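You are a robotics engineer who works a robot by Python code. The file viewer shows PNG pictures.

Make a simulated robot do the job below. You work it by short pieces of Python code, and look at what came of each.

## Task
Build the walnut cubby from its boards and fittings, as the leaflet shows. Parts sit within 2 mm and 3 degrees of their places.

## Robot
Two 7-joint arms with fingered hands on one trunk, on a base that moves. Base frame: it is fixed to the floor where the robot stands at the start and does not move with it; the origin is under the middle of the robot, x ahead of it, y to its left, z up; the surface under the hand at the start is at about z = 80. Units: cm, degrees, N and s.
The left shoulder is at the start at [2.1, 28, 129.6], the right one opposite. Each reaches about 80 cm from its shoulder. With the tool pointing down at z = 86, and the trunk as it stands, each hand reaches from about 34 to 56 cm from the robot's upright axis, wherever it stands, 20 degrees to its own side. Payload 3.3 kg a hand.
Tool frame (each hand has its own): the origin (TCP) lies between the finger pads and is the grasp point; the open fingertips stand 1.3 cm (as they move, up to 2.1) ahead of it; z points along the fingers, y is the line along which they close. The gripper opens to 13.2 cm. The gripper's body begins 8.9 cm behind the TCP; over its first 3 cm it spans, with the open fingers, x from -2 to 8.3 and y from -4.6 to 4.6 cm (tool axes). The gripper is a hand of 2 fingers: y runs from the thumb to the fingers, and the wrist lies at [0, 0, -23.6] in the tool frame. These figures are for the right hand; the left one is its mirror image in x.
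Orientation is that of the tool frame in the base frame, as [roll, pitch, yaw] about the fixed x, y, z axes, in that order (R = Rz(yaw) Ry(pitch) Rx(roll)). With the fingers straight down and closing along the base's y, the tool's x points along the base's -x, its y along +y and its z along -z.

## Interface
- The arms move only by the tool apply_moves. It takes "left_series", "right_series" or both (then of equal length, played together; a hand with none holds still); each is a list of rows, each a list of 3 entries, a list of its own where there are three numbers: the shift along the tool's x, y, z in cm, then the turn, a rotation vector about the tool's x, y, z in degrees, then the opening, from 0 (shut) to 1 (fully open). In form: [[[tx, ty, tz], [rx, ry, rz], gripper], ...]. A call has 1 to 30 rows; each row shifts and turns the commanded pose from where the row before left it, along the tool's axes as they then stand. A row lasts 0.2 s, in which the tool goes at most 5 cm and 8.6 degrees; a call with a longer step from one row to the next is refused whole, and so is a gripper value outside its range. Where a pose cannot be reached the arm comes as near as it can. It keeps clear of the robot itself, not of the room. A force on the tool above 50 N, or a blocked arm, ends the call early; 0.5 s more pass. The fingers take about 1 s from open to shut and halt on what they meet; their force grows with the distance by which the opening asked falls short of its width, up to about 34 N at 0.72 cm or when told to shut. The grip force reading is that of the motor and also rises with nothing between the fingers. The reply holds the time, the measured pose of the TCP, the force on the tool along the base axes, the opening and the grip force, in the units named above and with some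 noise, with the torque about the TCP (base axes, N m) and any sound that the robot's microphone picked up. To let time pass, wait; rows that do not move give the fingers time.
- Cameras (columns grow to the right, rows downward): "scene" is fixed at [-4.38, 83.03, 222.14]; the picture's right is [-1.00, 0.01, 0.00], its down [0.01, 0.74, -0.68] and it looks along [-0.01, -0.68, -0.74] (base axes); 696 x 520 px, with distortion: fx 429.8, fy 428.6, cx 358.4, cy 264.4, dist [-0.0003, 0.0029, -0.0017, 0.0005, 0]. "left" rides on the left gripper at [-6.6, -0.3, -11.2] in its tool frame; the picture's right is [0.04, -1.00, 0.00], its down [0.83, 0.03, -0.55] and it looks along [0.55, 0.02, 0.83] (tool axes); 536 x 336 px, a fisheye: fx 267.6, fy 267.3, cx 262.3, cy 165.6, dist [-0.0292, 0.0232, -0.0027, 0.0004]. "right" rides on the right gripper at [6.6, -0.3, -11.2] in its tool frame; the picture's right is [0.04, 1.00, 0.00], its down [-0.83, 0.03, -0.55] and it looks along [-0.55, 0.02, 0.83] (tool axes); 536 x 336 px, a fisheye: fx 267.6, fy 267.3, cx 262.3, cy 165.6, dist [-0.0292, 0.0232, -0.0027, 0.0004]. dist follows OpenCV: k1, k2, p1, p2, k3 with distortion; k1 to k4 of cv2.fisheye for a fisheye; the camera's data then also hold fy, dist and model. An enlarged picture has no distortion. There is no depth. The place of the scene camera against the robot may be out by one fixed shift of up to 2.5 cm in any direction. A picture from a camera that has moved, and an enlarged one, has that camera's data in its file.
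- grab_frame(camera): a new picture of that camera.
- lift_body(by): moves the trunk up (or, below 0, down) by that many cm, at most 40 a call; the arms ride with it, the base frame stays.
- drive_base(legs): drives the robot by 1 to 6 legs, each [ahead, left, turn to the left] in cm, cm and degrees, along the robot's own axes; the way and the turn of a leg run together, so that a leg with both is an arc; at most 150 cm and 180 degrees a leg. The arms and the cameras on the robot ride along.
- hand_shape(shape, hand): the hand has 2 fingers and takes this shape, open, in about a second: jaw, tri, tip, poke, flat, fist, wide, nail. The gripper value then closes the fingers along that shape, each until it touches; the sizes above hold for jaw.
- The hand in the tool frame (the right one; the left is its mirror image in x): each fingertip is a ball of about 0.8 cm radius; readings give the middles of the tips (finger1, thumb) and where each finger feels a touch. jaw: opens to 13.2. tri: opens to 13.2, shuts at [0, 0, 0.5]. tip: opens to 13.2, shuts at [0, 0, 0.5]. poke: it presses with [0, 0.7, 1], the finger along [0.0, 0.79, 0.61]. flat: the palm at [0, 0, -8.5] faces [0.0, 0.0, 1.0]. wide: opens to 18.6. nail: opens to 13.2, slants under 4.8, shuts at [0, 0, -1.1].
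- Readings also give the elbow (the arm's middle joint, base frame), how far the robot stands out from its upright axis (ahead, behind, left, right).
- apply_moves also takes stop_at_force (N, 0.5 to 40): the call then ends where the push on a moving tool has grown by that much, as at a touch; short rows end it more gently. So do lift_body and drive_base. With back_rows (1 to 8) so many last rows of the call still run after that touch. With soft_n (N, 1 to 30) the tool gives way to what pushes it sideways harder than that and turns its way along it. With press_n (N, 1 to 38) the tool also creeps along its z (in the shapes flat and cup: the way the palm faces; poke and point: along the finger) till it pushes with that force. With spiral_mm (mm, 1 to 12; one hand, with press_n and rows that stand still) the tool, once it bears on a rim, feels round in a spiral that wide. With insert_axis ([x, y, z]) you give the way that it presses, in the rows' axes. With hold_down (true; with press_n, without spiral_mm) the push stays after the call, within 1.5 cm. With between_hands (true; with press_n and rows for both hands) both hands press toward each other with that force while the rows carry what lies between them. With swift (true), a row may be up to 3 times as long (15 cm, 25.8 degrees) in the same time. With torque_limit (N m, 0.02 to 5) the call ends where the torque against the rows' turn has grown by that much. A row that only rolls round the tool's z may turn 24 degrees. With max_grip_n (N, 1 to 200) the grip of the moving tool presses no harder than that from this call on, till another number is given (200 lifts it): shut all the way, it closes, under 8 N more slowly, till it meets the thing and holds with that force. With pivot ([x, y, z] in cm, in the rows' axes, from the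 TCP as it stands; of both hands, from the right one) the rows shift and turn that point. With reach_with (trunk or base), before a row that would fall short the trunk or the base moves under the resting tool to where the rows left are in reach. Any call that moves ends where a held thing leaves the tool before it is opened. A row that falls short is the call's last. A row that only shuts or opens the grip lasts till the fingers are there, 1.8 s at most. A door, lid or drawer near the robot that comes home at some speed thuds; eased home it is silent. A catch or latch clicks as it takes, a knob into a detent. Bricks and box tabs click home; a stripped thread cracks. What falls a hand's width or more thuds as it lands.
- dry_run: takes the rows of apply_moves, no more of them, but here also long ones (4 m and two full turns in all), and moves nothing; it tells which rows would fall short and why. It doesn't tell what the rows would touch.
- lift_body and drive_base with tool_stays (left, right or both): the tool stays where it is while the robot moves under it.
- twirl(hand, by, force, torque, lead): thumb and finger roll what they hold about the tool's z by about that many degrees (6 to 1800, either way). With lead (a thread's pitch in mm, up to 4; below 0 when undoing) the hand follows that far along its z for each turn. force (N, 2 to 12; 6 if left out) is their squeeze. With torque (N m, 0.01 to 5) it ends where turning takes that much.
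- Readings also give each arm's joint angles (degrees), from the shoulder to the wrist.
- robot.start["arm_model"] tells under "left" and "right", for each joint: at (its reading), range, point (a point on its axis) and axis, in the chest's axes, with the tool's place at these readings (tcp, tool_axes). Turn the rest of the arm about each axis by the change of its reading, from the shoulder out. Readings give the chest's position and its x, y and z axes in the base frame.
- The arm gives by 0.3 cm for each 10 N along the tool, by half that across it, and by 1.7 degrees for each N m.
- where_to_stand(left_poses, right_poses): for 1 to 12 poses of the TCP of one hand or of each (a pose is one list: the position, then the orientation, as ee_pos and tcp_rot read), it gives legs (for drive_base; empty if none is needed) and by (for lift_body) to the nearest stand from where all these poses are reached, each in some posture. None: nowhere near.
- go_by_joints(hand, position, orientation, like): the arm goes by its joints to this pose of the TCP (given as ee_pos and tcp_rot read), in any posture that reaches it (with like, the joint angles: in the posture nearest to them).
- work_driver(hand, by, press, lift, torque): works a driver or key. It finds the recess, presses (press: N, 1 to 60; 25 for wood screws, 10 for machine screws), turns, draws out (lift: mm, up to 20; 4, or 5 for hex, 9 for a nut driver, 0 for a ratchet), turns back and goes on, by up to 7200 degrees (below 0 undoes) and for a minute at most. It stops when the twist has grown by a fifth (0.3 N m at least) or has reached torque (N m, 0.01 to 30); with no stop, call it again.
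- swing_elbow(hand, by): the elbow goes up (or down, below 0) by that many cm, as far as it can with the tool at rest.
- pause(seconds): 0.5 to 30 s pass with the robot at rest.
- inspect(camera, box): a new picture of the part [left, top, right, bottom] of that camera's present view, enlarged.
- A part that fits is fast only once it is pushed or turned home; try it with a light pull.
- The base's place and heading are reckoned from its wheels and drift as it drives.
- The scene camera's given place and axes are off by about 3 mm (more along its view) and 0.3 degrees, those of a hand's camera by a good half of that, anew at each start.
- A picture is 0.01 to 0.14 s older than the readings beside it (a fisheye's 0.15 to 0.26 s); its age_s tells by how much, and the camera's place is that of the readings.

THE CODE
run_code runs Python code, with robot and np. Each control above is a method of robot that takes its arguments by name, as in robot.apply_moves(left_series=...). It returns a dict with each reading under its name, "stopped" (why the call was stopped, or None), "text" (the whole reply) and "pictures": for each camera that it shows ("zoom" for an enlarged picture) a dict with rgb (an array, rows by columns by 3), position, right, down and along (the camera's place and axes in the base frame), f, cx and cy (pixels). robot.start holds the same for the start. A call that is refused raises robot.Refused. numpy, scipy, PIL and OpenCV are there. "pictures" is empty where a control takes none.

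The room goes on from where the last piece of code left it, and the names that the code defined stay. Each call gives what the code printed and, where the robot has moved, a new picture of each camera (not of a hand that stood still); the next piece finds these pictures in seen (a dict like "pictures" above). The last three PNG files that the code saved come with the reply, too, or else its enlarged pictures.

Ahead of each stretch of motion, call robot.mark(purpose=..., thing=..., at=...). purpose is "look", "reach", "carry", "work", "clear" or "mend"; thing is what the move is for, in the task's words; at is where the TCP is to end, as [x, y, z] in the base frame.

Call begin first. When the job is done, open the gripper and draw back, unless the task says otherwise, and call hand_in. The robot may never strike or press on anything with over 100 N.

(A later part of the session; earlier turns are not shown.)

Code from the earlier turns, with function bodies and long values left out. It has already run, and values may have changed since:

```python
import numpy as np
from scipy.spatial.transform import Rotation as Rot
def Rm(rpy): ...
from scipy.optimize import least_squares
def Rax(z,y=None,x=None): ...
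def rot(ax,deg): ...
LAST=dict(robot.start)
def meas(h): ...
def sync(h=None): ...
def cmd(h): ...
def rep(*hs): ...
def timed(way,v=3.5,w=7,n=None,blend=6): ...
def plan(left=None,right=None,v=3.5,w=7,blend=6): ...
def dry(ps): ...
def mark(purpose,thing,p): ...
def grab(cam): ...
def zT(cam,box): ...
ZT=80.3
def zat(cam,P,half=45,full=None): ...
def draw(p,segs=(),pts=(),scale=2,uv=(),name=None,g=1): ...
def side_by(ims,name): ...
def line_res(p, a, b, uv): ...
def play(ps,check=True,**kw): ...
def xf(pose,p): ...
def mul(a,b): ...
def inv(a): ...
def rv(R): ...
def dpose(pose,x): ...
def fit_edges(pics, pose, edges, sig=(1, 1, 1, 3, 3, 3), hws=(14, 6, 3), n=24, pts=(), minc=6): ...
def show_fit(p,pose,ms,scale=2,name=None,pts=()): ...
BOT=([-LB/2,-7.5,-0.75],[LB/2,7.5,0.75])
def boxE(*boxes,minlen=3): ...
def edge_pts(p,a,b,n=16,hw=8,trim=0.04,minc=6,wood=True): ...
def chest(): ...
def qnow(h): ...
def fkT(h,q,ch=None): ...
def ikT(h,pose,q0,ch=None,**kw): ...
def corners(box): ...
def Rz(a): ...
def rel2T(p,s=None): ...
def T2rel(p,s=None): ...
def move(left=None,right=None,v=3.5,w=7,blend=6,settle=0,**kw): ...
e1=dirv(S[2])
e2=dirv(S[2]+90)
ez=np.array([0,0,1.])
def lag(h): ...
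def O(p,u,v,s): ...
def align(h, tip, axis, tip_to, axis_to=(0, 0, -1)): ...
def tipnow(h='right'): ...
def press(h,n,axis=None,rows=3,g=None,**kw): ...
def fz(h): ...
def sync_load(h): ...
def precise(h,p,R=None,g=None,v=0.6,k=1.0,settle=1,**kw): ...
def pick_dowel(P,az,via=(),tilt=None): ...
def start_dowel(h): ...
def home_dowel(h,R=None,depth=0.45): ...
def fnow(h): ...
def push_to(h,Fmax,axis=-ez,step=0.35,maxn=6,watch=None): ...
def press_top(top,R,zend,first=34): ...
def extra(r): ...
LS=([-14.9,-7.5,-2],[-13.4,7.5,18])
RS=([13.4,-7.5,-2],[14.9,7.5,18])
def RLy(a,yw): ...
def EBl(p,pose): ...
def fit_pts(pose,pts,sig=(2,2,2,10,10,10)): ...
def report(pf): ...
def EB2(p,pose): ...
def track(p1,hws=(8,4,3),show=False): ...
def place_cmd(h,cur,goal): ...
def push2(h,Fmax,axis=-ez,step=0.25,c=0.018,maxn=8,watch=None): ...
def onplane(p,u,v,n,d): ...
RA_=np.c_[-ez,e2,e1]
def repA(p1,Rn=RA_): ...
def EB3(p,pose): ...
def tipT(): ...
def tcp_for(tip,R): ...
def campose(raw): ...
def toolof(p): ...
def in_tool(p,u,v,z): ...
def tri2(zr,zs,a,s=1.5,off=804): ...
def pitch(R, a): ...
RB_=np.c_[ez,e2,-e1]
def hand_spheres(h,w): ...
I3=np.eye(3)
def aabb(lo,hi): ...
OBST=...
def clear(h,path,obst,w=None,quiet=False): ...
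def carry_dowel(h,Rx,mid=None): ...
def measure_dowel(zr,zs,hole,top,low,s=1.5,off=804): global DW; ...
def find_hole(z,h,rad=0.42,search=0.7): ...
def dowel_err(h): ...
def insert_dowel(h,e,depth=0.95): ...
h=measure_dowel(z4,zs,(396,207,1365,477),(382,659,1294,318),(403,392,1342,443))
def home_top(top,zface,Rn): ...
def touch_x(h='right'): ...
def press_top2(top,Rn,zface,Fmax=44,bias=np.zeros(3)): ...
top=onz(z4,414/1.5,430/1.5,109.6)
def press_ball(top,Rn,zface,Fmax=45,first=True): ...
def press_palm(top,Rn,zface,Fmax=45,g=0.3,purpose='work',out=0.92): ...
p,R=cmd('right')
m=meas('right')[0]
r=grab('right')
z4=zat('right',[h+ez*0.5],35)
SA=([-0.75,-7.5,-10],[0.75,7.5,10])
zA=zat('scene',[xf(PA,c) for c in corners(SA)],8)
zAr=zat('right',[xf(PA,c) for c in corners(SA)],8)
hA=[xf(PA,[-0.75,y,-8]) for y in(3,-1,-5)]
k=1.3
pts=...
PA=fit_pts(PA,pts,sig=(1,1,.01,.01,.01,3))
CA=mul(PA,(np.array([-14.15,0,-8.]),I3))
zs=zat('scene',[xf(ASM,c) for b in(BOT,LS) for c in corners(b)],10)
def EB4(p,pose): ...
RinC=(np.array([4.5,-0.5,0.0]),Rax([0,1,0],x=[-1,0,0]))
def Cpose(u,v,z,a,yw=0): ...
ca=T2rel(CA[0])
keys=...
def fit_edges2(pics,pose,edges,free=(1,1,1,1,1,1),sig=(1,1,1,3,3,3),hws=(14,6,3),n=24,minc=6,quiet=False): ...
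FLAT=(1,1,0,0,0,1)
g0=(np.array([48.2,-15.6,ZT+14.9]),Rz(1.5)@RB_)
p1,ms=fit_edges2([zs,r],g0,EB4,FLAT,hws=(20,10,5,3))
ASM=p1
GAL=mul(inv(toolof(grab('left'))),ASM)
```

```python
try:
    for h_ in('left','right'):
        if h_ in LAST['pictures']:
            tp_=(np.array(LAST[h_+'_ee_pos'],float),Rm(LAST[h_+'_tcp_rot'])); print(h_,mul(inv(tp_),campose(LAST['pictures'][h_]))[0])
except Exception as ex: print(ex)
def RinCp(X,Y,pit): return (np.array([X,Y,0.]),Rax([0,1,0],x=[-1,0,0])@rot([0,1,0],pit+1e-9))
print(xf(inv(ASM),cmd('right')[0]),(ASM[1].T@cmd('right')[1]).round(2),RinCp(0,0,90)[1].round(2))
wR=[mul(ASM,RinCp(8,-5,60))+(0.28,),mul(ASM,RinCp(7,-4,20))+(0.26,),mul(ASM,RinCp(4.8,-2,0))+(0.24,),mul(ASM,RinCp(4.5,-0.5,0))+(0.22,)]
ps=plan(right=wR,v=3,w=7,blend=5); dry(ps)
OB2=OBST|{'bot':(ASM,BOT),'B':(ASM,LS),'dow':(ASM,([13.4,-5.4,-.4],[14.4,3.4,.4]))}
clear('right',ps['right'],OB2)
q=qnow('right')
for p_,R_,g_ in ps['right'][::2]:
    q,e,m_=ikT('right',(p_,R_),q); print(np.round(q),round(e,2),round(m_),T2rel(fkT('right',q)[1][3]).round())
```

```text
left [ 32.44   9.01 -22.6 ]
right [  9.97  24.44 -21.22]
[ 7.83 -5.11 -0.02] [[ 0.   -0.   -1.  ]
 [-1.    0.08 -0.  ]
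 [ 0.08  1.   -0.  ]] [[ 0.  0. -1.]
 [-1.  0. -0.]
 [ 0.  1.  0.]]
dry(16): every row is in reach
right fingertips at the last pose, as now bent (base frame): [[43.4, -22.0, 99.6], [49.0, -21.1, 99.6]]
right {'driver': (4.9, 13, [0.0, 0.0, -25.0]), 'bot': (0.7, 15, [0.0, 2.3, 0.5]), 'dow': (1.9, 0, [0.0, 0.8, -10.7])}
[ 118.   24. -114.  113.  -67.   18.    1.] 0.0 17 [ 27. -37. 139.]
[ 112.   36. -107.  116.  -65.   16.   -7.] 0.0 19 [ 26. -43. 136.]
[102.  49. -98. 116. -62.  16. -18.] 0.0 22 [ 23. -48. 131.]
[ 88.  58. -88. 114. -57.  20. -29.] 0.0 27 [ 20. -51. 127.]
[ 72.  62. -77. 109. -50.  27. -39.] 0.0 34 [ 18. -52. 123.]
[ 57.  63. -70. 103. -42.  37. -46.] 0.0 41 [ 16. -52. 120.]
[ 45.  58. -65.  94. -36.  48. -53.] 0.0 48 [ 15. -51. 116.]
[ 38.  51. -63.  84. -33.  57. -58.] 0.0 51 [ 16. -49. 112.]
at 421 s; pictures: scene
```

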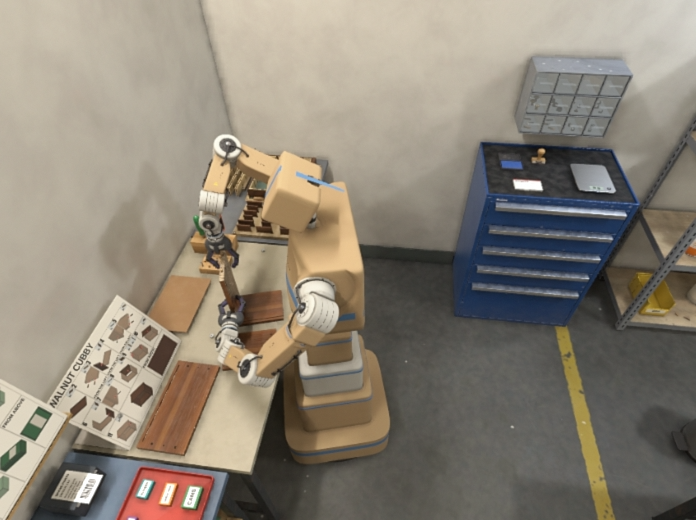

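```python
gR=mul(ASM,RinCp(4.5,-0.5,0)); mark('reach','bottom board (second hold)',gR[0])
r_=move(right=wR,v=3,w=7,blend=5,settle=1)
for h_ in r_['pictures']:
    if h_!='scene':
        tp_=(np.array(r_[h_+'_ee_pos'],float),Rm(r_[h_+'_tcp_rot'])); print(h_,'mount',mul(inv(tp_),campose(r_['pictures'][h_]))[0])
r=grab('right'); e=xf(inv(ASM),toolof(r)[0]); print('tool in cubby frame',e)
p,R=cmd('right'); p=p-ASM[1][:,2]*e[2]*0.8
play({'right':[(p,R,0.16),(p,R,0.0),(p,R,0.0),(p,R,0.0)]},check=False,max_grip_n=200); rep('left','right'); print(LAST.get('right_touch'))
zs=zat('scene',[xf(ASM,c) for b in(BOT,LS) for c in corners(b)],10); r=grab('right'); l=grab('left')
p1,ms=fit_edges2([zs],ASM,EB4,FLAT,hws=(8,5,3)); repA(p1,RB_)
def EBh(p,pose):
    if p['cam']=='right': return [(np.array([-1.7,-7.5,s]),np.array([6.,-7.5,s])) for s in(-.75,.75)]
    if p['cam']=='left': return [(np.array([-11.,7.5,s]),np.array([-3.,7.5,s])) for s in(-.75,.75)]
    return boxE(BOT,LS)(p,pose)
side_by([show_fit(zs,p1,ms,1.0)]+[draw(q,[(xf(p1,a),xf(p1,b)) for a,b in EBh(q,p1)],scale=1.1) for q in(l,r)],'a.png')
```

```text
tool in cubby frame [ 4.79 -0.22  0.17]
L p [ 48.15 -14.71  89.92] z [0.257, -0.959, -0.117] y [-0.966, -0.259, 0.004] | lag [ 0.29 -0.29  0.44] [-0.3  0.1 -0. ] | F [ 2.3 -0.2 -2.4] M [ 0.01 -0.04  0.01] open 1.13 grip 33.7 q [ 43  11 -85  63 -12  33 -53]
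R p [ 48.46 -15.41  99.53] z [-0.289, 0.957, 0.005] y [-0.957, -0.289, 0.002] | lag [0.   0.15 0.08] [0.2 0.2 0.2] | F [-2.9  1.1 -1. ] M [-0.   -0.04  0.05] open 1.95 grip 34.2 q [  58   52 -104   87   14   56  -32]
t 426.3 stand [ 10.94 -11.96  15.12 127.33] stopped None
[[0.02, 0.89, 0.35], [-0.05, -0.69, 0.33]]
fit: d [ 0.1  -0.06  0.    0.    0.   -0.29] inliers 186/186
centre [ 48.28 -15.17  94.95] tilt [0.   0.   1.29] about e1,e2,z [0.   0.   1.29] in hand [ 5.05  0.01 -0.11]
at 426 s; pictures: scene, right, a.png
```

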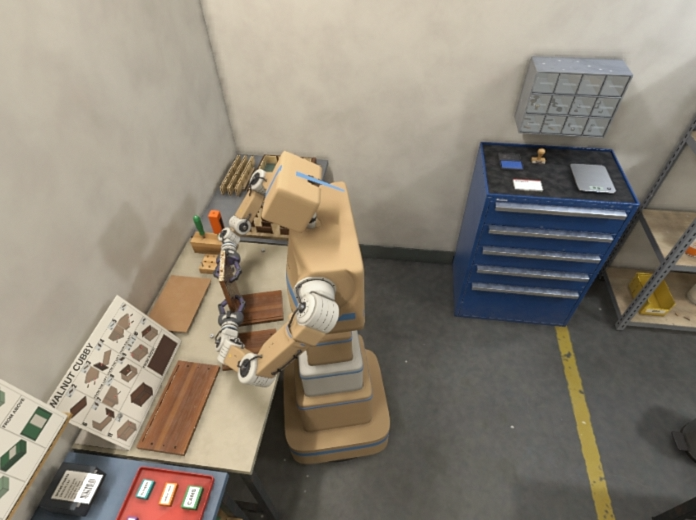

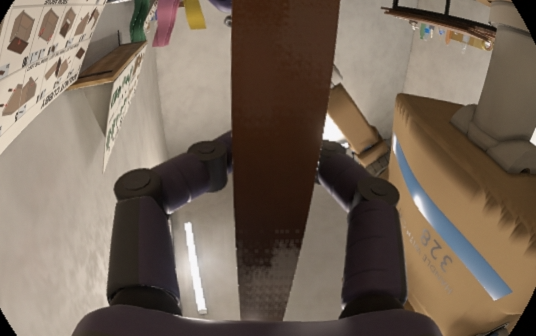

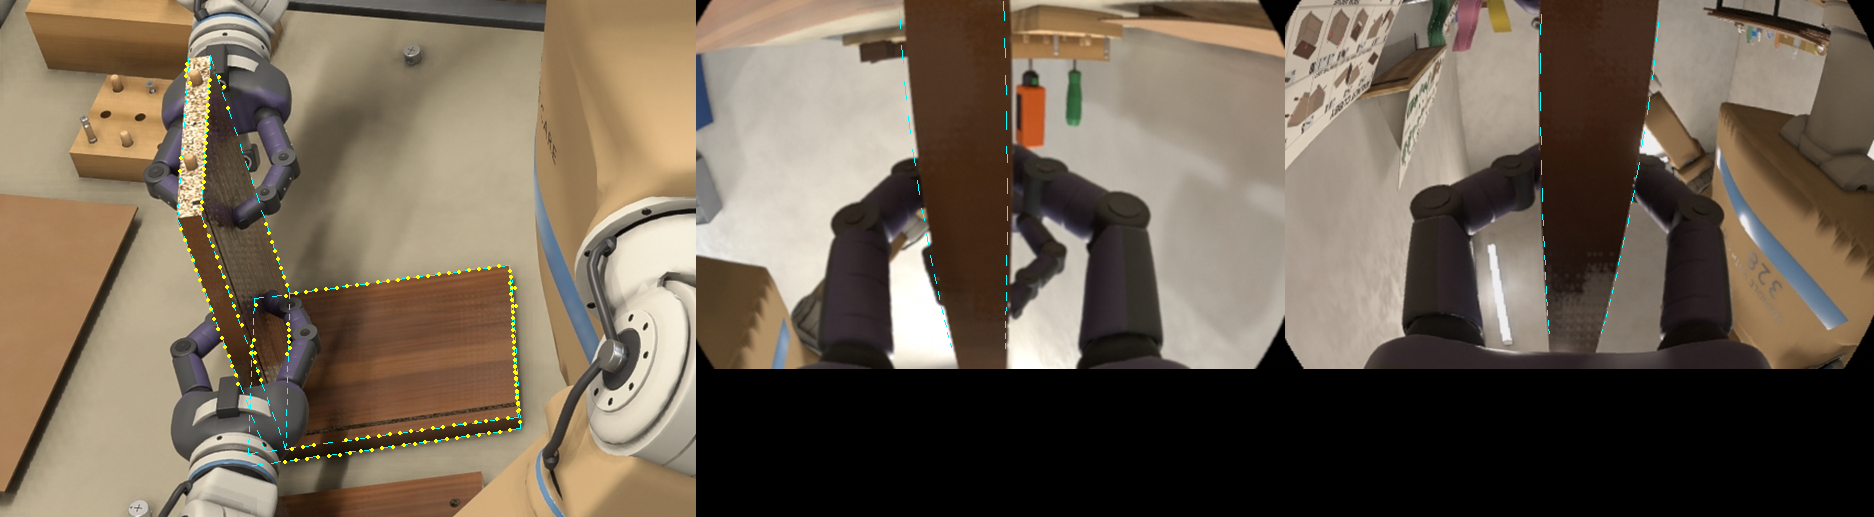

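```python
ASM=p1; HOLD={'left':mul(inv(ASM),meas('left')),'right':mul(inv(ASM),toolof(r))}; print({k:v[0] for k,v in HOLD.items()})
def both(keys,v=3.0,w=7.5,blend=4,settle=0,hands=('left','right')):
    Cs=timed([(k[0],k[1],0.) for k in keys],v,w,blend=blend); Cs+=[Cs[-1]]*settle
    return Cs,{h:[mul(C[:2],HOLD[h])+(0.,) for C in Cs] for h in hands}
keys=[ASM,Cpose(36.3,-12,98,-87,1),Cpose(39,-9,100,-50,1),Cpose(35,-3,101,0,0.5),Cpose(28,3,100.5,50,0.3),Cpose(ca[0]+0.4,ca[1],99.3,88,0.3),(CA[0]+ez*2.4,CA[1])]
Cs,ps=both(keys,settle=3); dry(ps)
for i,C in enumerate(Cs[::2]):
    X=np.array([xf(C[:2],c) for b in(BOT,LS,([13.4,-5.4,-.4],[14.3,3.4,.4])) for c in corners(b)]); rl=np.array([T2rel(c) for c in X])
    print(2*i,'low',X[X[:,2].argmin()].round(1),'near',rl[rl[:,0].argmin()].round(1),'far %.1f top %.1f'%(X[:,0].max(),X[:,2].max()))
for h_ in ps: clear(h_,ps[h_],OBST|{'A':(PA,SA)},w=1.5)
```

```text
{'left': array([-5.03,  0.48, -0.01]), 'right': array([ 4.85, -0.03, -0.02])}
dry(30): every row is in reach
left fingertips at the last pose, as now bent (base frame): [[31.8, -4.5, 102.6], [29.3, -4.8, 102.6]]
right fingertips at the last pose, as now bent (base frame): [[31.7, -3.9, 92.7], [29.2, -4.3, 92.7]]
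0 low [ 52.3 -21.6  80.9] near [17.2 -5.5 81.2] far 52.3 top 110.2
2 low [ 50.7 -20.7  83.4] near [16.2 -4.2 87.3] far 54.8 top 112.5
4 low [ 47.8 -20.4  85. ] near [15.1 -3.  93.8] far 58.6 top 112.3
6 low [ 44.8 -19.9  87.4] near [ 15.2  -1.7 100.5] far 61.7 top 111.0
8 low [ 40.5 -19.3  90.3] near [ 15.2   0.1 106.8] far 62.3 top 108.7
10 low [ 36.8 -18.4  93.8] near [ 16.4   1.9 112.6] far 62.2 top 113.1
12 low [ 33.9 -17.3  97.7] near [ 19.    3.8 117.6] far 61.2 top 117.8
14 low [58.4 -8.7 97.8] near [ 18.5   5.6 101.6] far 58.9 top 121.3
16 low [55.1 -5.5 94.3] near [ 17.1   7.4 105.3] far 55.4 top 123.4
18 low [50.6 -4.9 91.1] near [ 16.7   9.2 108.6] far 51.2 top 124.0
20 low [45.5 -4.7 88.4] near [ 17.   10.9 111.4] far 46.4 top 122.9
22 low [39.7 -4.9 86.3] near [ 17.9  12.2 113.1] far 47.6 top 120.1
24 low [33.7 -5.2 85.1] near [ 19.3  13.5 114. ] far 49.3 top 116.0
26 low [31.4 -5.5 83.1] near [ 19.7  13.8 112.3] far 49.7 top 112.3
28 low [31.4 -5.5 83.1] near [ 19.7  13.8 112.3] far 49.7 top 112.3
left {'table': (3.6, 0, [-6.6, -0.3, -11.4]), 'A': (2.1, 0, [-6.6, -0.3, -11.4])}
right {}
at 426 s; pictures: scene
```

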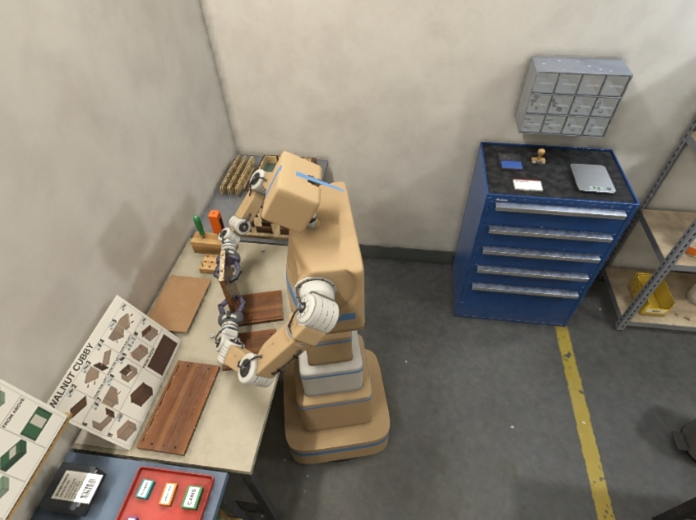

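```python
P=[xf(C[:2],c) for C in Cs for c in([-14.9,7.5,18],[-14.9,-7.5,18],[-14.9,7.5,-2],[-14.9,-7.5,-2]) if T2rel(xf(C[:2],c))[0]<19]
s=zT('scene',[220,200,380,420])
side_by([draw(r,pts=P,scale=1.6),draw(s,pts=P,scale=1.2)],'a.png'); print([l_ for l_ in r_['text'].split('\n') if 'stands out' in l_])
```

```text
['stands out: [41.8, 30.9, 37.2, 56.5]']
at 426 s; pictures: a.png
```

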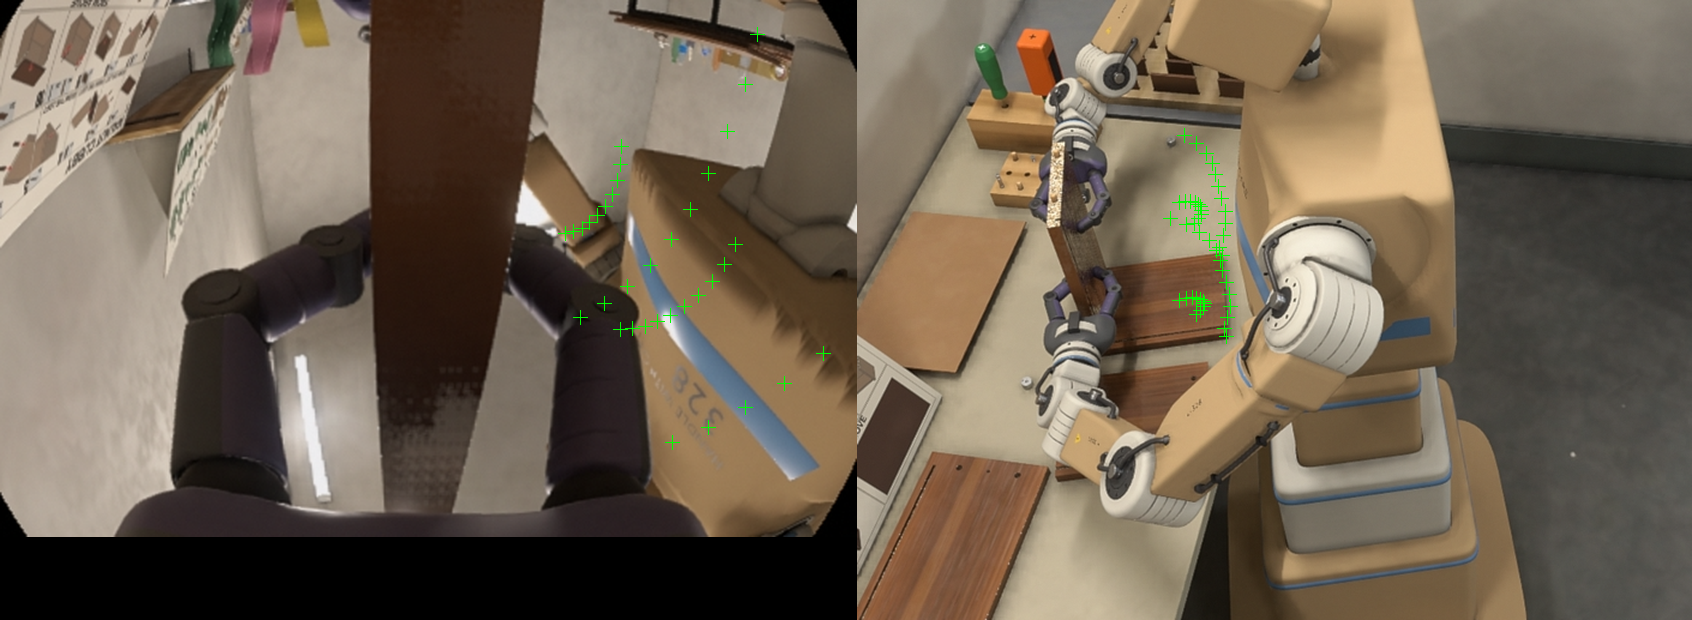

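```python
keys=[ASM,Cpose(36.8,-12,98,-87,1),Cpose(40.5,-9,100,-50,1),Cpose(36,-3,101,0,0.5),Cpose(29,3,100.5,50,0.3),Cpose(ca[0]+0.4,ca[1],99.3,88,0.3),(CA[0]+ez*2.4,CA[1])]
Cs,ps=both(keys,settle=2); mark('carry','bottom onto the right side',ps['right'][-1][0])
r_=play(ps); rep('left','right'); print(LAST.get('left_touch'),LAST.get('right_touch'))
C1=Cs[-1][:2]
zs=zat('scene',[xf(C1,c) for b in(BOT,LS,RS) for c in corners(b)],10); r=grab('right'); l=grab('left')
draw(zs,[(xf(C1,a),xf(C1,b)) for a,b in boxE(BOT,LS)(zs,C1)]+[(xf(PA,a),xf(PA,b)) for a,b in boxE(SA)(zs,PA)],scale=1.5,name='a.png')
side_by([draw(q,[(xf(C1,a),xf(C1,b)) for a,b in EBh(q,C1)]+[(xf(PA,a),xf(PA,b)) for a,b in boxE(SA)(q,PA)],scale=1.7) for q in(l,r)],'b.png')
```

```text
L p [ 30.45   0.27 102.62] z [0.283, -0.952, 0.119] y [0.959, 0.284, -0.014] | lag [0.25 0.03 0.23] [-0.3  0.5 -0.2] | F [  2.1   0.7 -13.1] M [0.09 0.04 0.04] open 1.08 grip 34.3 q [ -4  43 -27 117 -43  33 115]
R p [30.23  0.04 92.74] z [-0.256, 0.967, -0.002] y [0.967, 0.256, -0.005] | lag [-0.09  0.29  0.23] [-0.1  0.3 -0.1] | F [-0.9 -0.7  4.2] M [ 0.02  0.03 -0.04] open 1.91 grip 34.1 q [ 19  30 -71  98 -17  22 111]
t 432.3 stand [ 10.94 -11.96  15.12 127.28] stopped None
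[[-0.03, 0.79, 0.42], [0.03, -0.83, 0.43]] [[-0.05, 0.95, 0.32], [0.01, -0.63, 0.23]]
at 432 s; pictures: scene, right, left, a.png, b.png
```

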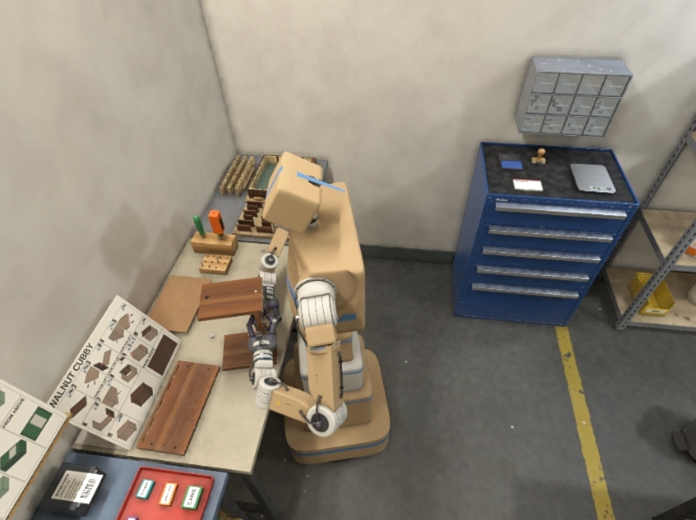

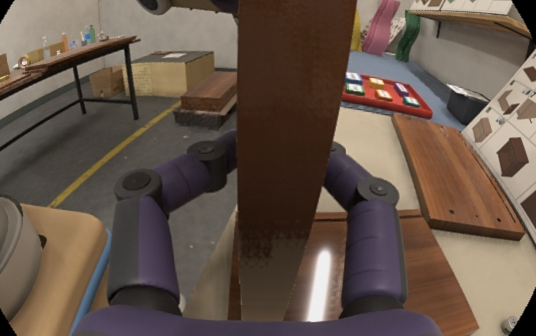

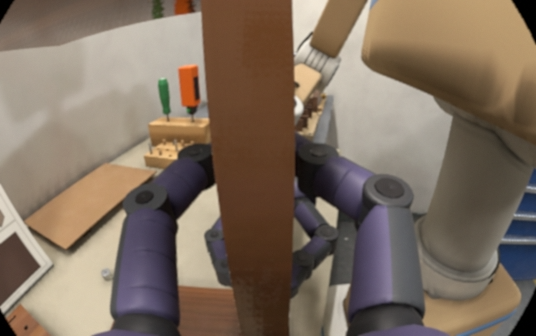

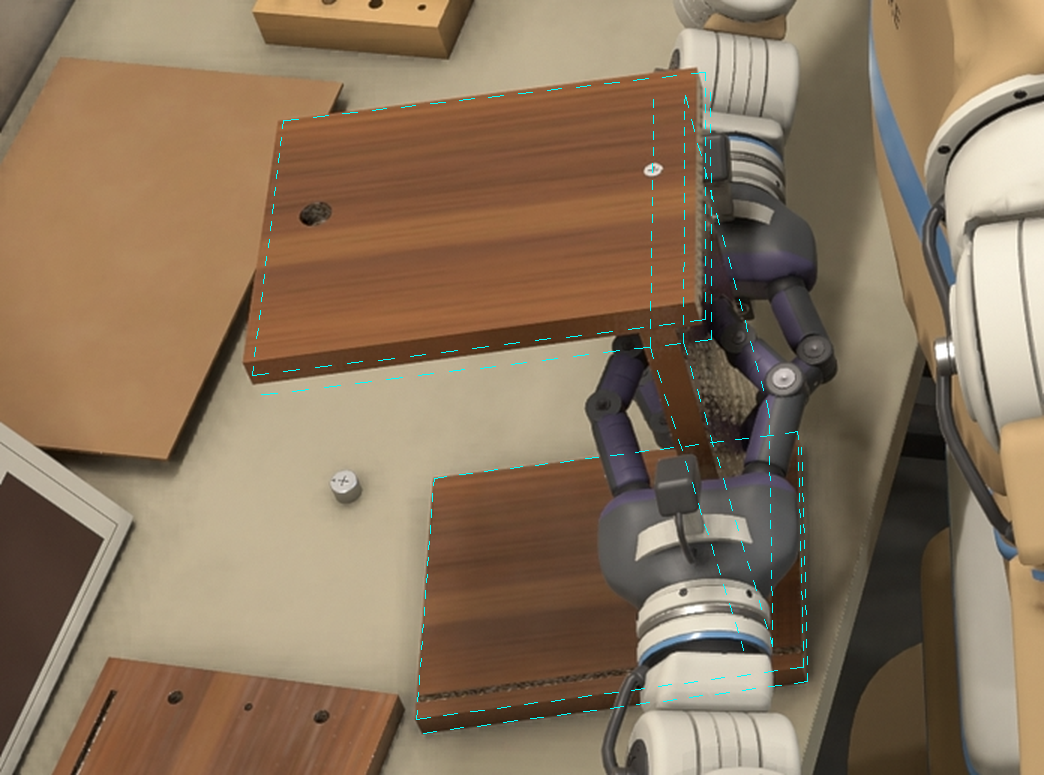

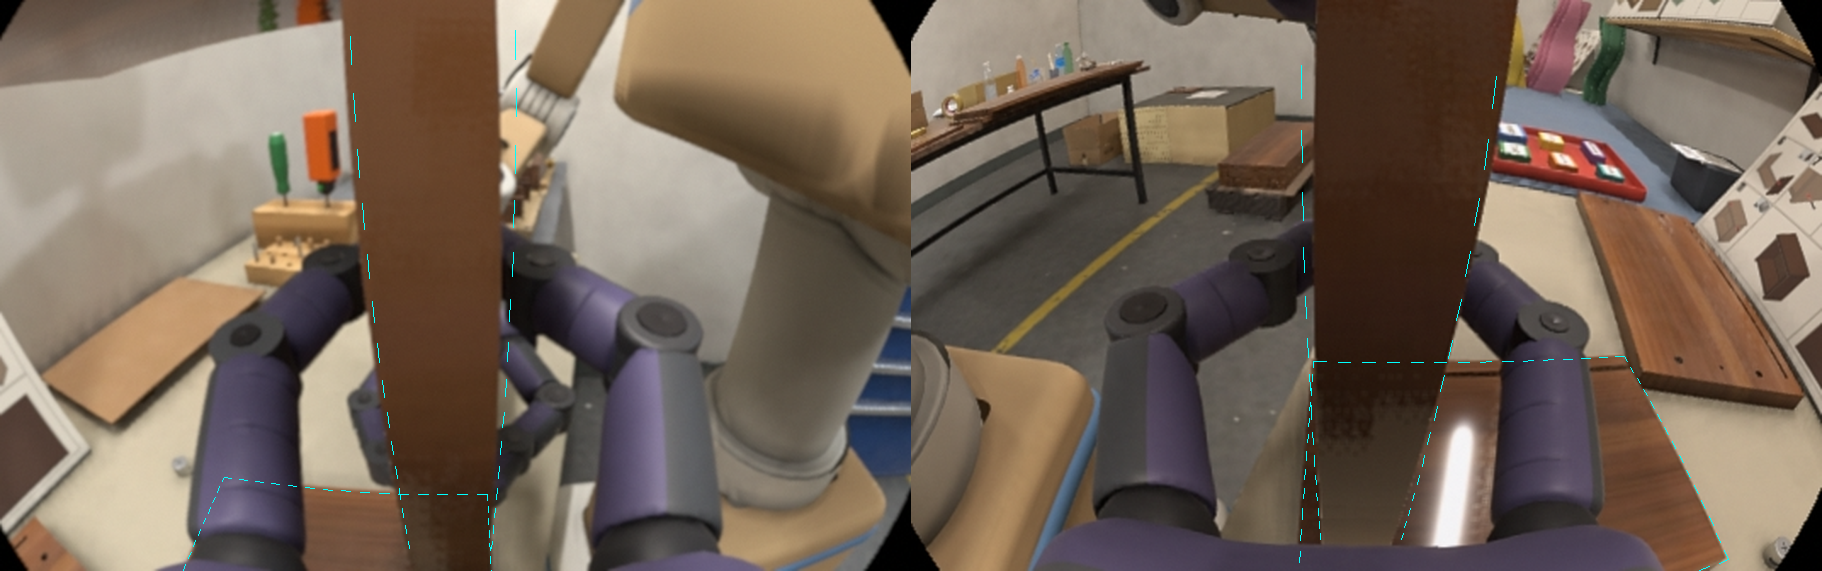

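```python
def pert(p,x):
    q=dict(p); M=np.array([p['right'],p['down'],p['along']]).T; M2=Rot.from_rotvec(np.radians(x[3:6])).as_matrix()@M
    q['position']=p['position']+x[:3]; q['right'],q['down'],q['along']=M2.T; return q
def joint_fit(pics,objs,hws=(12,6,3),csig=None,n=24,minc=5):
    # objs: list of (pose, edges(pic,pose), free, sig); every camera may be off a little
    csig=csig or {'scene':[.03]*3+[.02]*3,'left':[.12]*3+[.15]*3,'right':[.12]*3+[.15]*3}
    cams=sorted({p['cam'] for p in pics}); frs=[np.array(o[2],bool) for o in objs]; ns=np.cumsum([0]+[f.sum() for f in frs])
    sg=np.concatenate([np.array(o[3],float)[f] for o,f in zip(objs,frs)]+[csig[c] for c in cams]); x=np.zeros(len(sg))
    def un(x):
        P=[]
        for i,o in enumerate(objs): y=np.zeros(6);y[frs[i]]=x[ns[i]:ns[i+1]];P.append(dpose(o[0],y))
        cx={c:x[ns[-1]+6*i:ns[-1]+6*i+6] for i,c in enumerate(cams)}
        return P,[pert(p,cx[p['cam']]) for p in pics]
    for hw in hws:
        P,Q=un(x);ms=[]
        for j,q in enumerate(Q):
            for i,o in enumerate(objs):
                for a,b in o[1](q,P[i]):
                    d=np.linalg.norm(xf(P[i],(a+b)/2)-q['position']); k=np.clip(q['f']/d/22,0.5,3.5) if hw>4 else 1
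                    uv=edge_pts(q,xf(P[i],a),xf(P[i],b),n=n,hw=hw*k,minc=minc)
                    if len(uv)>2: ms.append((j,i,a,b,uv,np.hypot(0.6,q['f']*0.012/d)))
        def res(x):
            P,Q=un(x); r=np.concatenate([line_res(Q[j],xf(P[i],a),xf(P[i],b),uv)/s_/(max(1,hw/4)) for j,i,a,b,uv,s_ in ms])
            return np.r_[np.sign(r)*np.sqrt(np.log1p(r**2))*0.6,x/sg]
        s_=least_squares(res,x,x_scale=sg,max_nfev=25);x=s_.x
    P,Q=un(x); print('joint fit',np.round(x[:ns[-1]],2),'cams',{c:np.round(x[ns[-1]+6*i:ns[-1]+6*i+6],2).tolist() for i,c in enumerate(cams)},'inliers %d/%d'%((np.abs(s_.fun)<0.76).sum(),len(s_.fun)))
    ims=lambda j,sc=1: draw(Q[j],[(xf(P[i],a),xf(P[i],b)) for jj,i,a,b,uv,_ in ms if jj==j],scale=sc,uv=np.vstack([m[4] for m in ms if m[0]==j]+[np.zeros((0,2))]))
    return P,ims,np.linalg.pinv(s_.jac.T@s_.jac)
A3=lambda *a:np.array(a,float)
def E_asm(p,pose):
    if p['cam']=='right': return [(A3(-1.7,-7.5,s),A3(2.,-7.5,s)) for s in(-.75,.75)]+[(A3(2,-7.5,s),A3(6.,-7.5,s)) for s in(-.75,.75)]
    if p['cam']=='left': return [(A3(-11.,7.5,s),A3(-8.,7.5,s)) for s in(-.75,.75)]+[(A3(-8.,7.5,s),A3(-3.,7.5,s)) for s in(-.75,.75)]
    return [e for e in boxE(LS)(p,pose)]+[(A3(-13,7.5,s),A3(-5,7.5,s)) for s in(-.75,.75)]
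def E_A(p,pose):
    x=-.75
    if p['cam']=='right': return [(A3(x,7.5,-5),A3(x,7.5,10)),(A3(x,7.5,10),A3(x,-3,10)),(A3(x,7.5,-10),A3(x,-3,-10))]
    if p['cam']=='left': return [(A3(x,-7.5,-7),A3(x,-7.5,10)),(A3(x,-7.5,10),A3(x,2,10))]
    return [(A3(x,-7.5,10),A3(x,-7.5,-1)),(A3(x,-7.5,10),A3(x,7.5,10)),(A3(.75,7.5,10),A3(.75,7.5,0)),(A3(x,7.5,10),A3(x,7.5,0)),(A3(x,7.5,-10),A3(x,0,-10)),(A3(.75,7.5,-10),A3(.75,7.5,-8))]
def look_join(C1,PA,show=True,hws=(12,6,3)):
    pics=[zat('scene',[xf(C1,c) for c in corners(LS)],8),zat('scene',[xf(PA,c) for c in corners(SA)],8),zT('right',[190,5,400,200]),zT('right',[190,170,500,335]),zT('left',[170,5,340,175]),zT('left',[100,170,340,335])]
    (C1,PA_),ims,cov=joint_fit(pics,[(C1,E_asm,(1,)*6,(.5,.5,.5,2,2,2)),(PA,E_A,FLAT,(.2,.2,1,1,1,.5))],hws=hws)
    CA_=mul(PA_,(A3(-14.15,0,-8),I3)); rel_=mul(inv(CA_),C1)
    print('in joined frame (X down,Y back,Z far): tips',[xf(rel_,[14.3,y,0])-[13.4,y,0] for y in(3,-5)],'rot',rv(rel_[1]))
    if show: side_by([ims(j,1.0) for j in(0,1,2)],'a.png'); side_by([ims(j,1.0) for j in(3,4,5)],'b.png')
    return C1,PA_,CA_
C2,PA2,CA2=look_join((C1[0]+[0.1,0,0.2],C1[1]),PA)
```

```text
joint fit [-0.03  0.26 -0.01  2.56  1.58  0.12 -0.02  0.06 -0.2 ] cams {'left': [0.14, 0.01, -0.2, 0.17, 0.08, 0.01], 'right': [0.03, 0.14, 0.03, -0.15, -0.07, -0.08], 'scene': [-0.01, -0.01, -0.01, -0.0, 0.02, -0.01]} inliers 585/647
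in joined frame (X down,Y back,Z far): tips [array([-1.86,  0.86, -0.09]), array([-1.45,  0.87, -0.04])] rot [-0.32  0.85  2.89]
at 432 s; pictures: a.png, b.png
```

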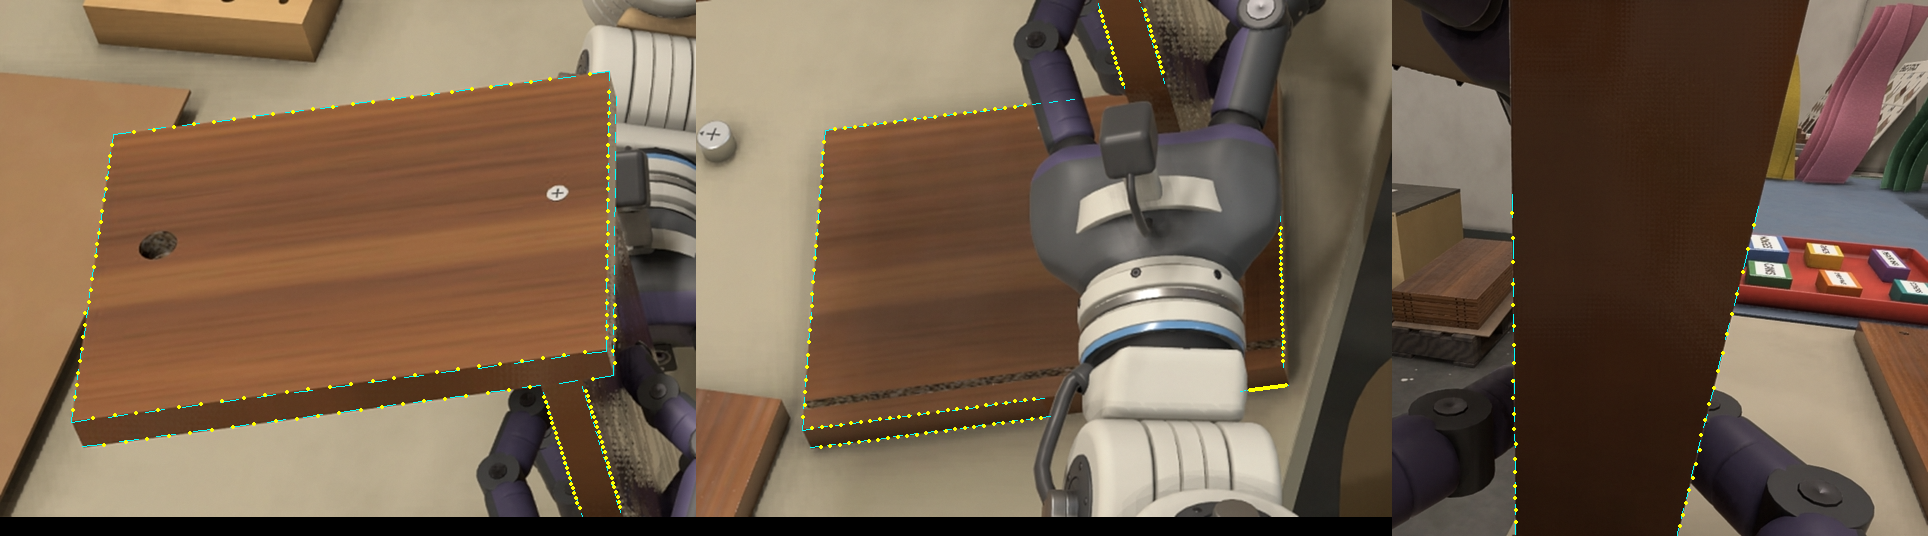

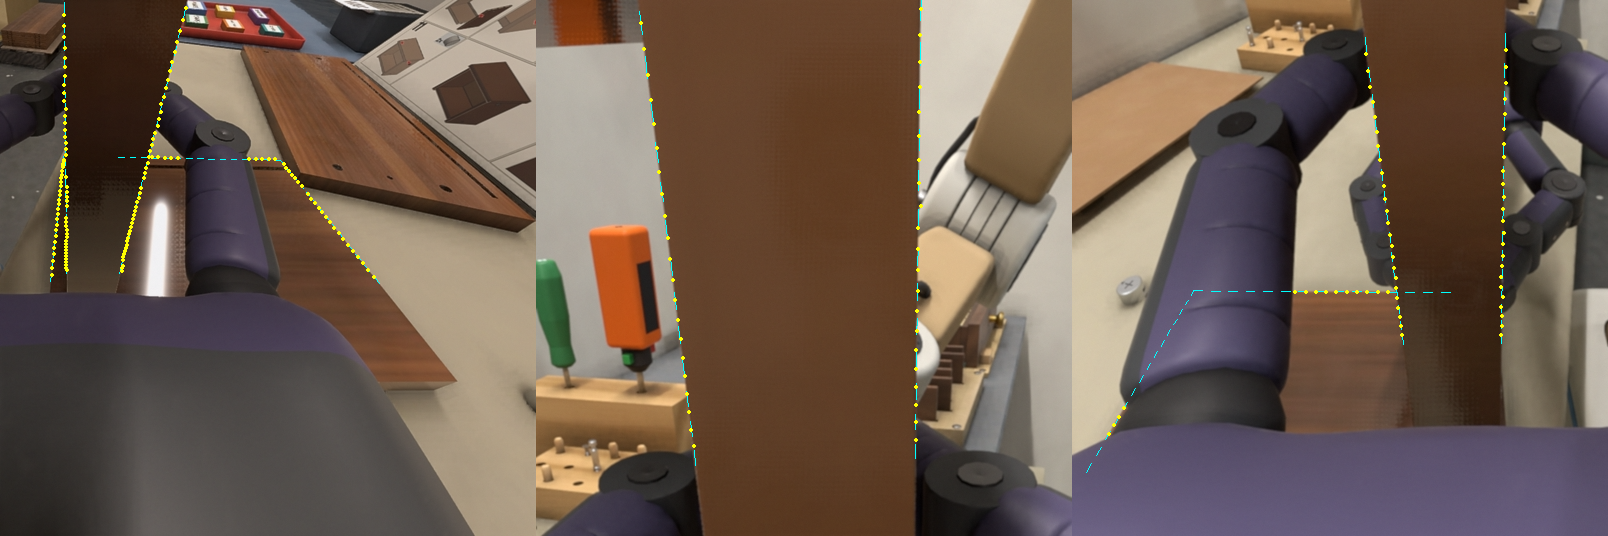

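```python
def both_to(cur,goal,extra=None,**kw):
    T=mul(goal,inv(cur)); w={h:[(lambda c:(c[0]+(extra[h] if extra else 0),c[1]))(mul(T,cmd(h)))] for h in('left','right')}
    return move(left=w['left'],right=w['right'],**kw)
PA=PA2; goal=(CA2[0]+ez*1.35,CA2[1]); mark('carry','bottom onto the right side',mul(mul(goal,inv(C2)),cmd('right'))[0])
both_to(C2,goal,extra={'left':-ez*0.15,'right':ez*0.12},v=0.4,w=1,settle=3); rep('left','right')
C2,PA2,CA2=look_join(goal,PA,hws=(8,5,3))
```

```text
L p [ 30.18   0.35 101.25] z [0.28, -0.944, 0.175] y [0.959, 0.285, 0.002] | lag [0.21 0.07 0.27] [-0.6  0.3  0.1] | F [ 0.4  0.5 -7.3] M [0.01 0.03 0.  ] open 1.09 grip 33.9 q [ -4  41 -29 111 -43  38 109]
R p [30.26 -0.47 91.56] z [-0.25, 0.967, -0.053] y [0.968, 0.251, 0.012] | lag [-0.1   0.19  0.15] [-0.1  0.2 -0. ] | F [-1.3 -0.3  0.7] M [-0.03  0.08  0.  ] open 1.91 grip 33.8 q [ 19  31 -72  98 -18  20 110]
t 434.1 stand [ 10.94 -11.96  15.12 127.28] stopped None
joint fit [ 0.01 -0.04 -0.01 -0.81  0.07  0.55 -0.01  0.02  0.01] cams {'left': [0.22, 0.04, -0.18, -0.02, 0.21, -0.02], 'right': [0.02, 0.1, -0.08, -0.18, 0.03, -0.08], 'scene': [-0.01, -0.01, -0.02, 0.01, 0.02, -0.01]} inliers 613/679
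in joined frame (X down,Y back,Z far): tips [array([-0.4 , -0.25, -0.09]), array([-0.51, -0.25, -0.02])] rot [-0.54  0.28 -0.76]
at 434 s; pictures: scene, right, left, a.png, b.png
```

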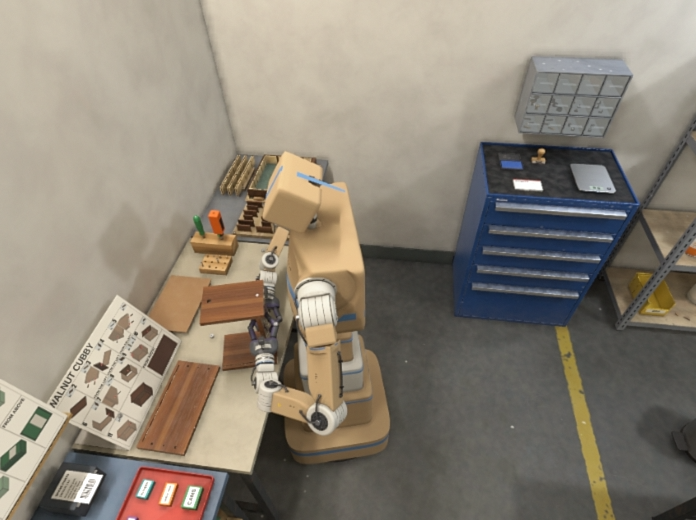

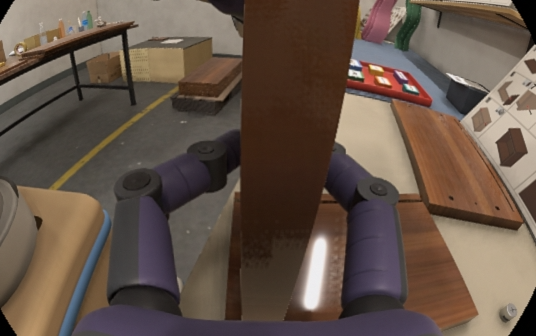

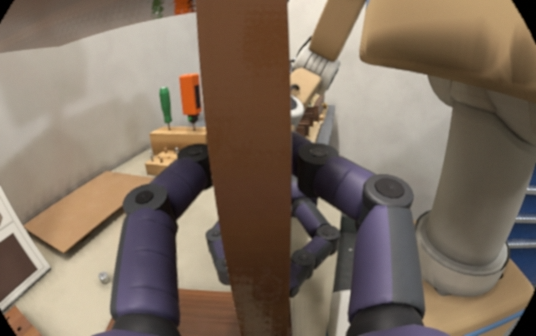

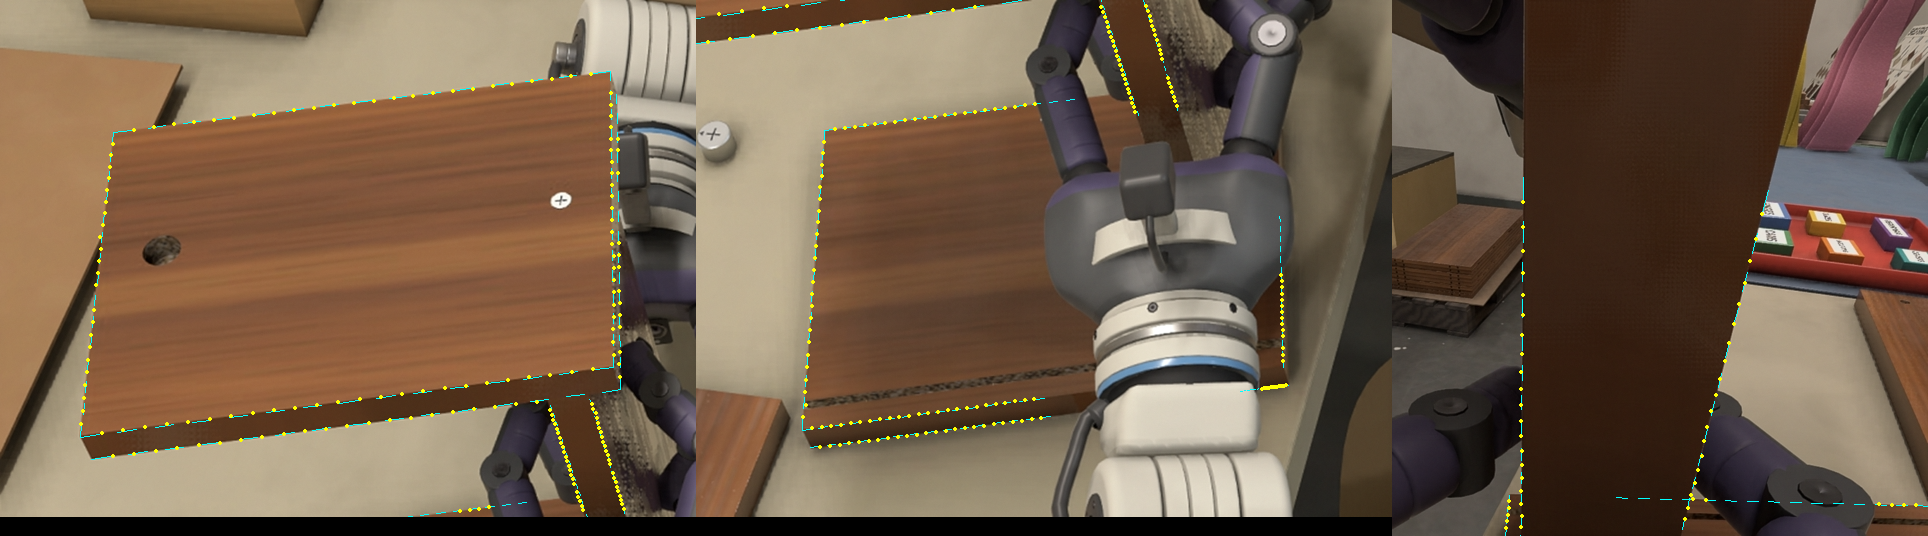

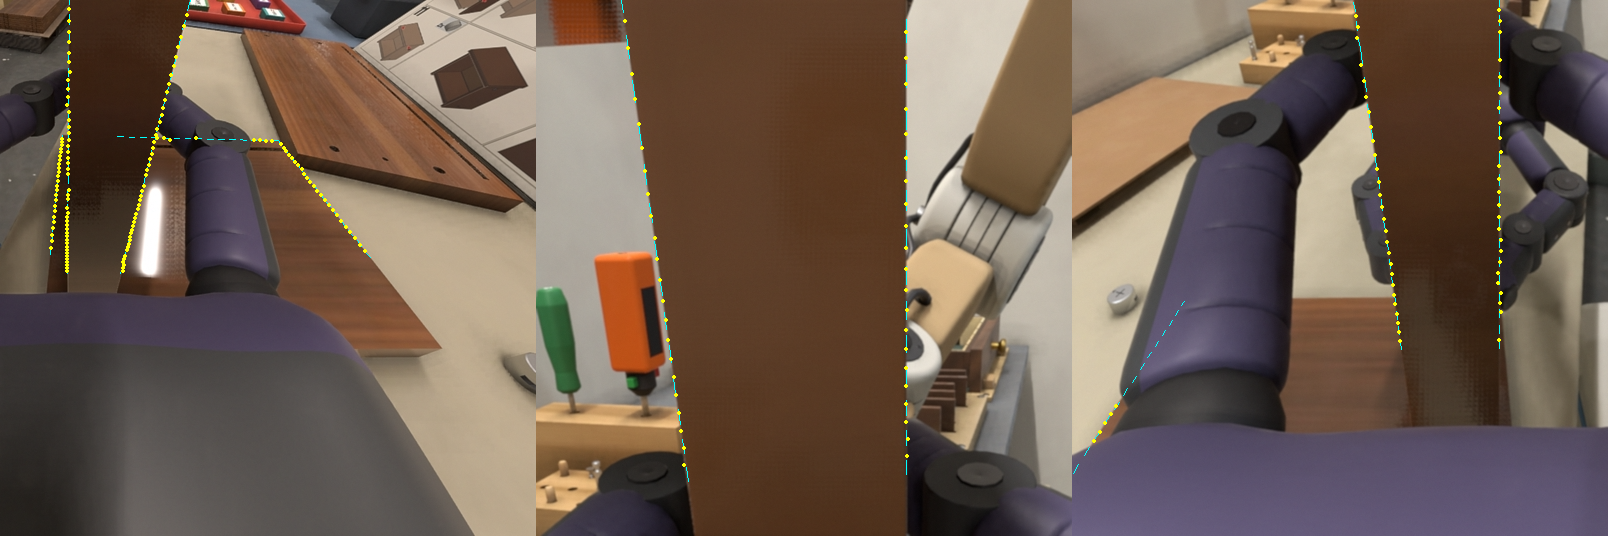

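```python
goal=(CA2[0]+ez*1.12,CA2[1])
mid=dpose(C2,np.r_[(goal[0]-C2[0])*[0.85,0.85,1],rv(goal[1]@C2[1].T)*0.85])
both_to(C2,mid,v=0.4,w=1,settle=3); rep('left','right')
C2,PA2,CA2=look_join(goal,PA,hws=(8,5,3),show=False)
```

```text
L p [ 30.19   0.25 101.04] z [0.274, -0.947, 0.168] y [0.961, 0.278, 0.002] | lag [ 0.24 -0.03  0.27] [-0.9  0.5  0.2] | F [ 1.1  0.  -6.8] M [ 0.02 -0.01  0.02] open 1.09 grip 33.9 q [ -3  42 -30 111 -44  38 109]
R p [30.31 -0.45 91.37] z [-0.24, 0.97, -0.045] y [0.97, 0.241, 0.019] | lag [-0.04  0.09  0.19] [-0.2 -0.  -0.2] | F [-1.9 -1.2 -0.5] M [0.02 0.09 0.01] open 1.91 grip 33.5 q [ 18  30 -72  98 -17  20 109]
t 435.2 stand [ 10.94 -11.96  15.12 127.28] stopped None
joint fit [-0.   -0.02 -0.06  0.06  0.16 -0.04 -0.02  0.04  0.01] cams {'left': [0.13, -0.01, -0.15, 0.02, 0.12, -0.03], 'right': [0.09, 0.09, -0.05, -0.2, -0.01, -0.1], 'scene': [-0.01, -0.01, -0.02, 0.01, 0.02, -0.01]} inliers 617/682
in joined frame (X down,Y back,Z far): tips [array([-0.16, -0.01, -0.04]), array([-0.15, -0.01, -0.04])] rot [0.04 0.13 0.1 ]
at 435 s; pictures: scene, right, 779_zoom.png, 780_zoom.png, 781_zoom.png
```

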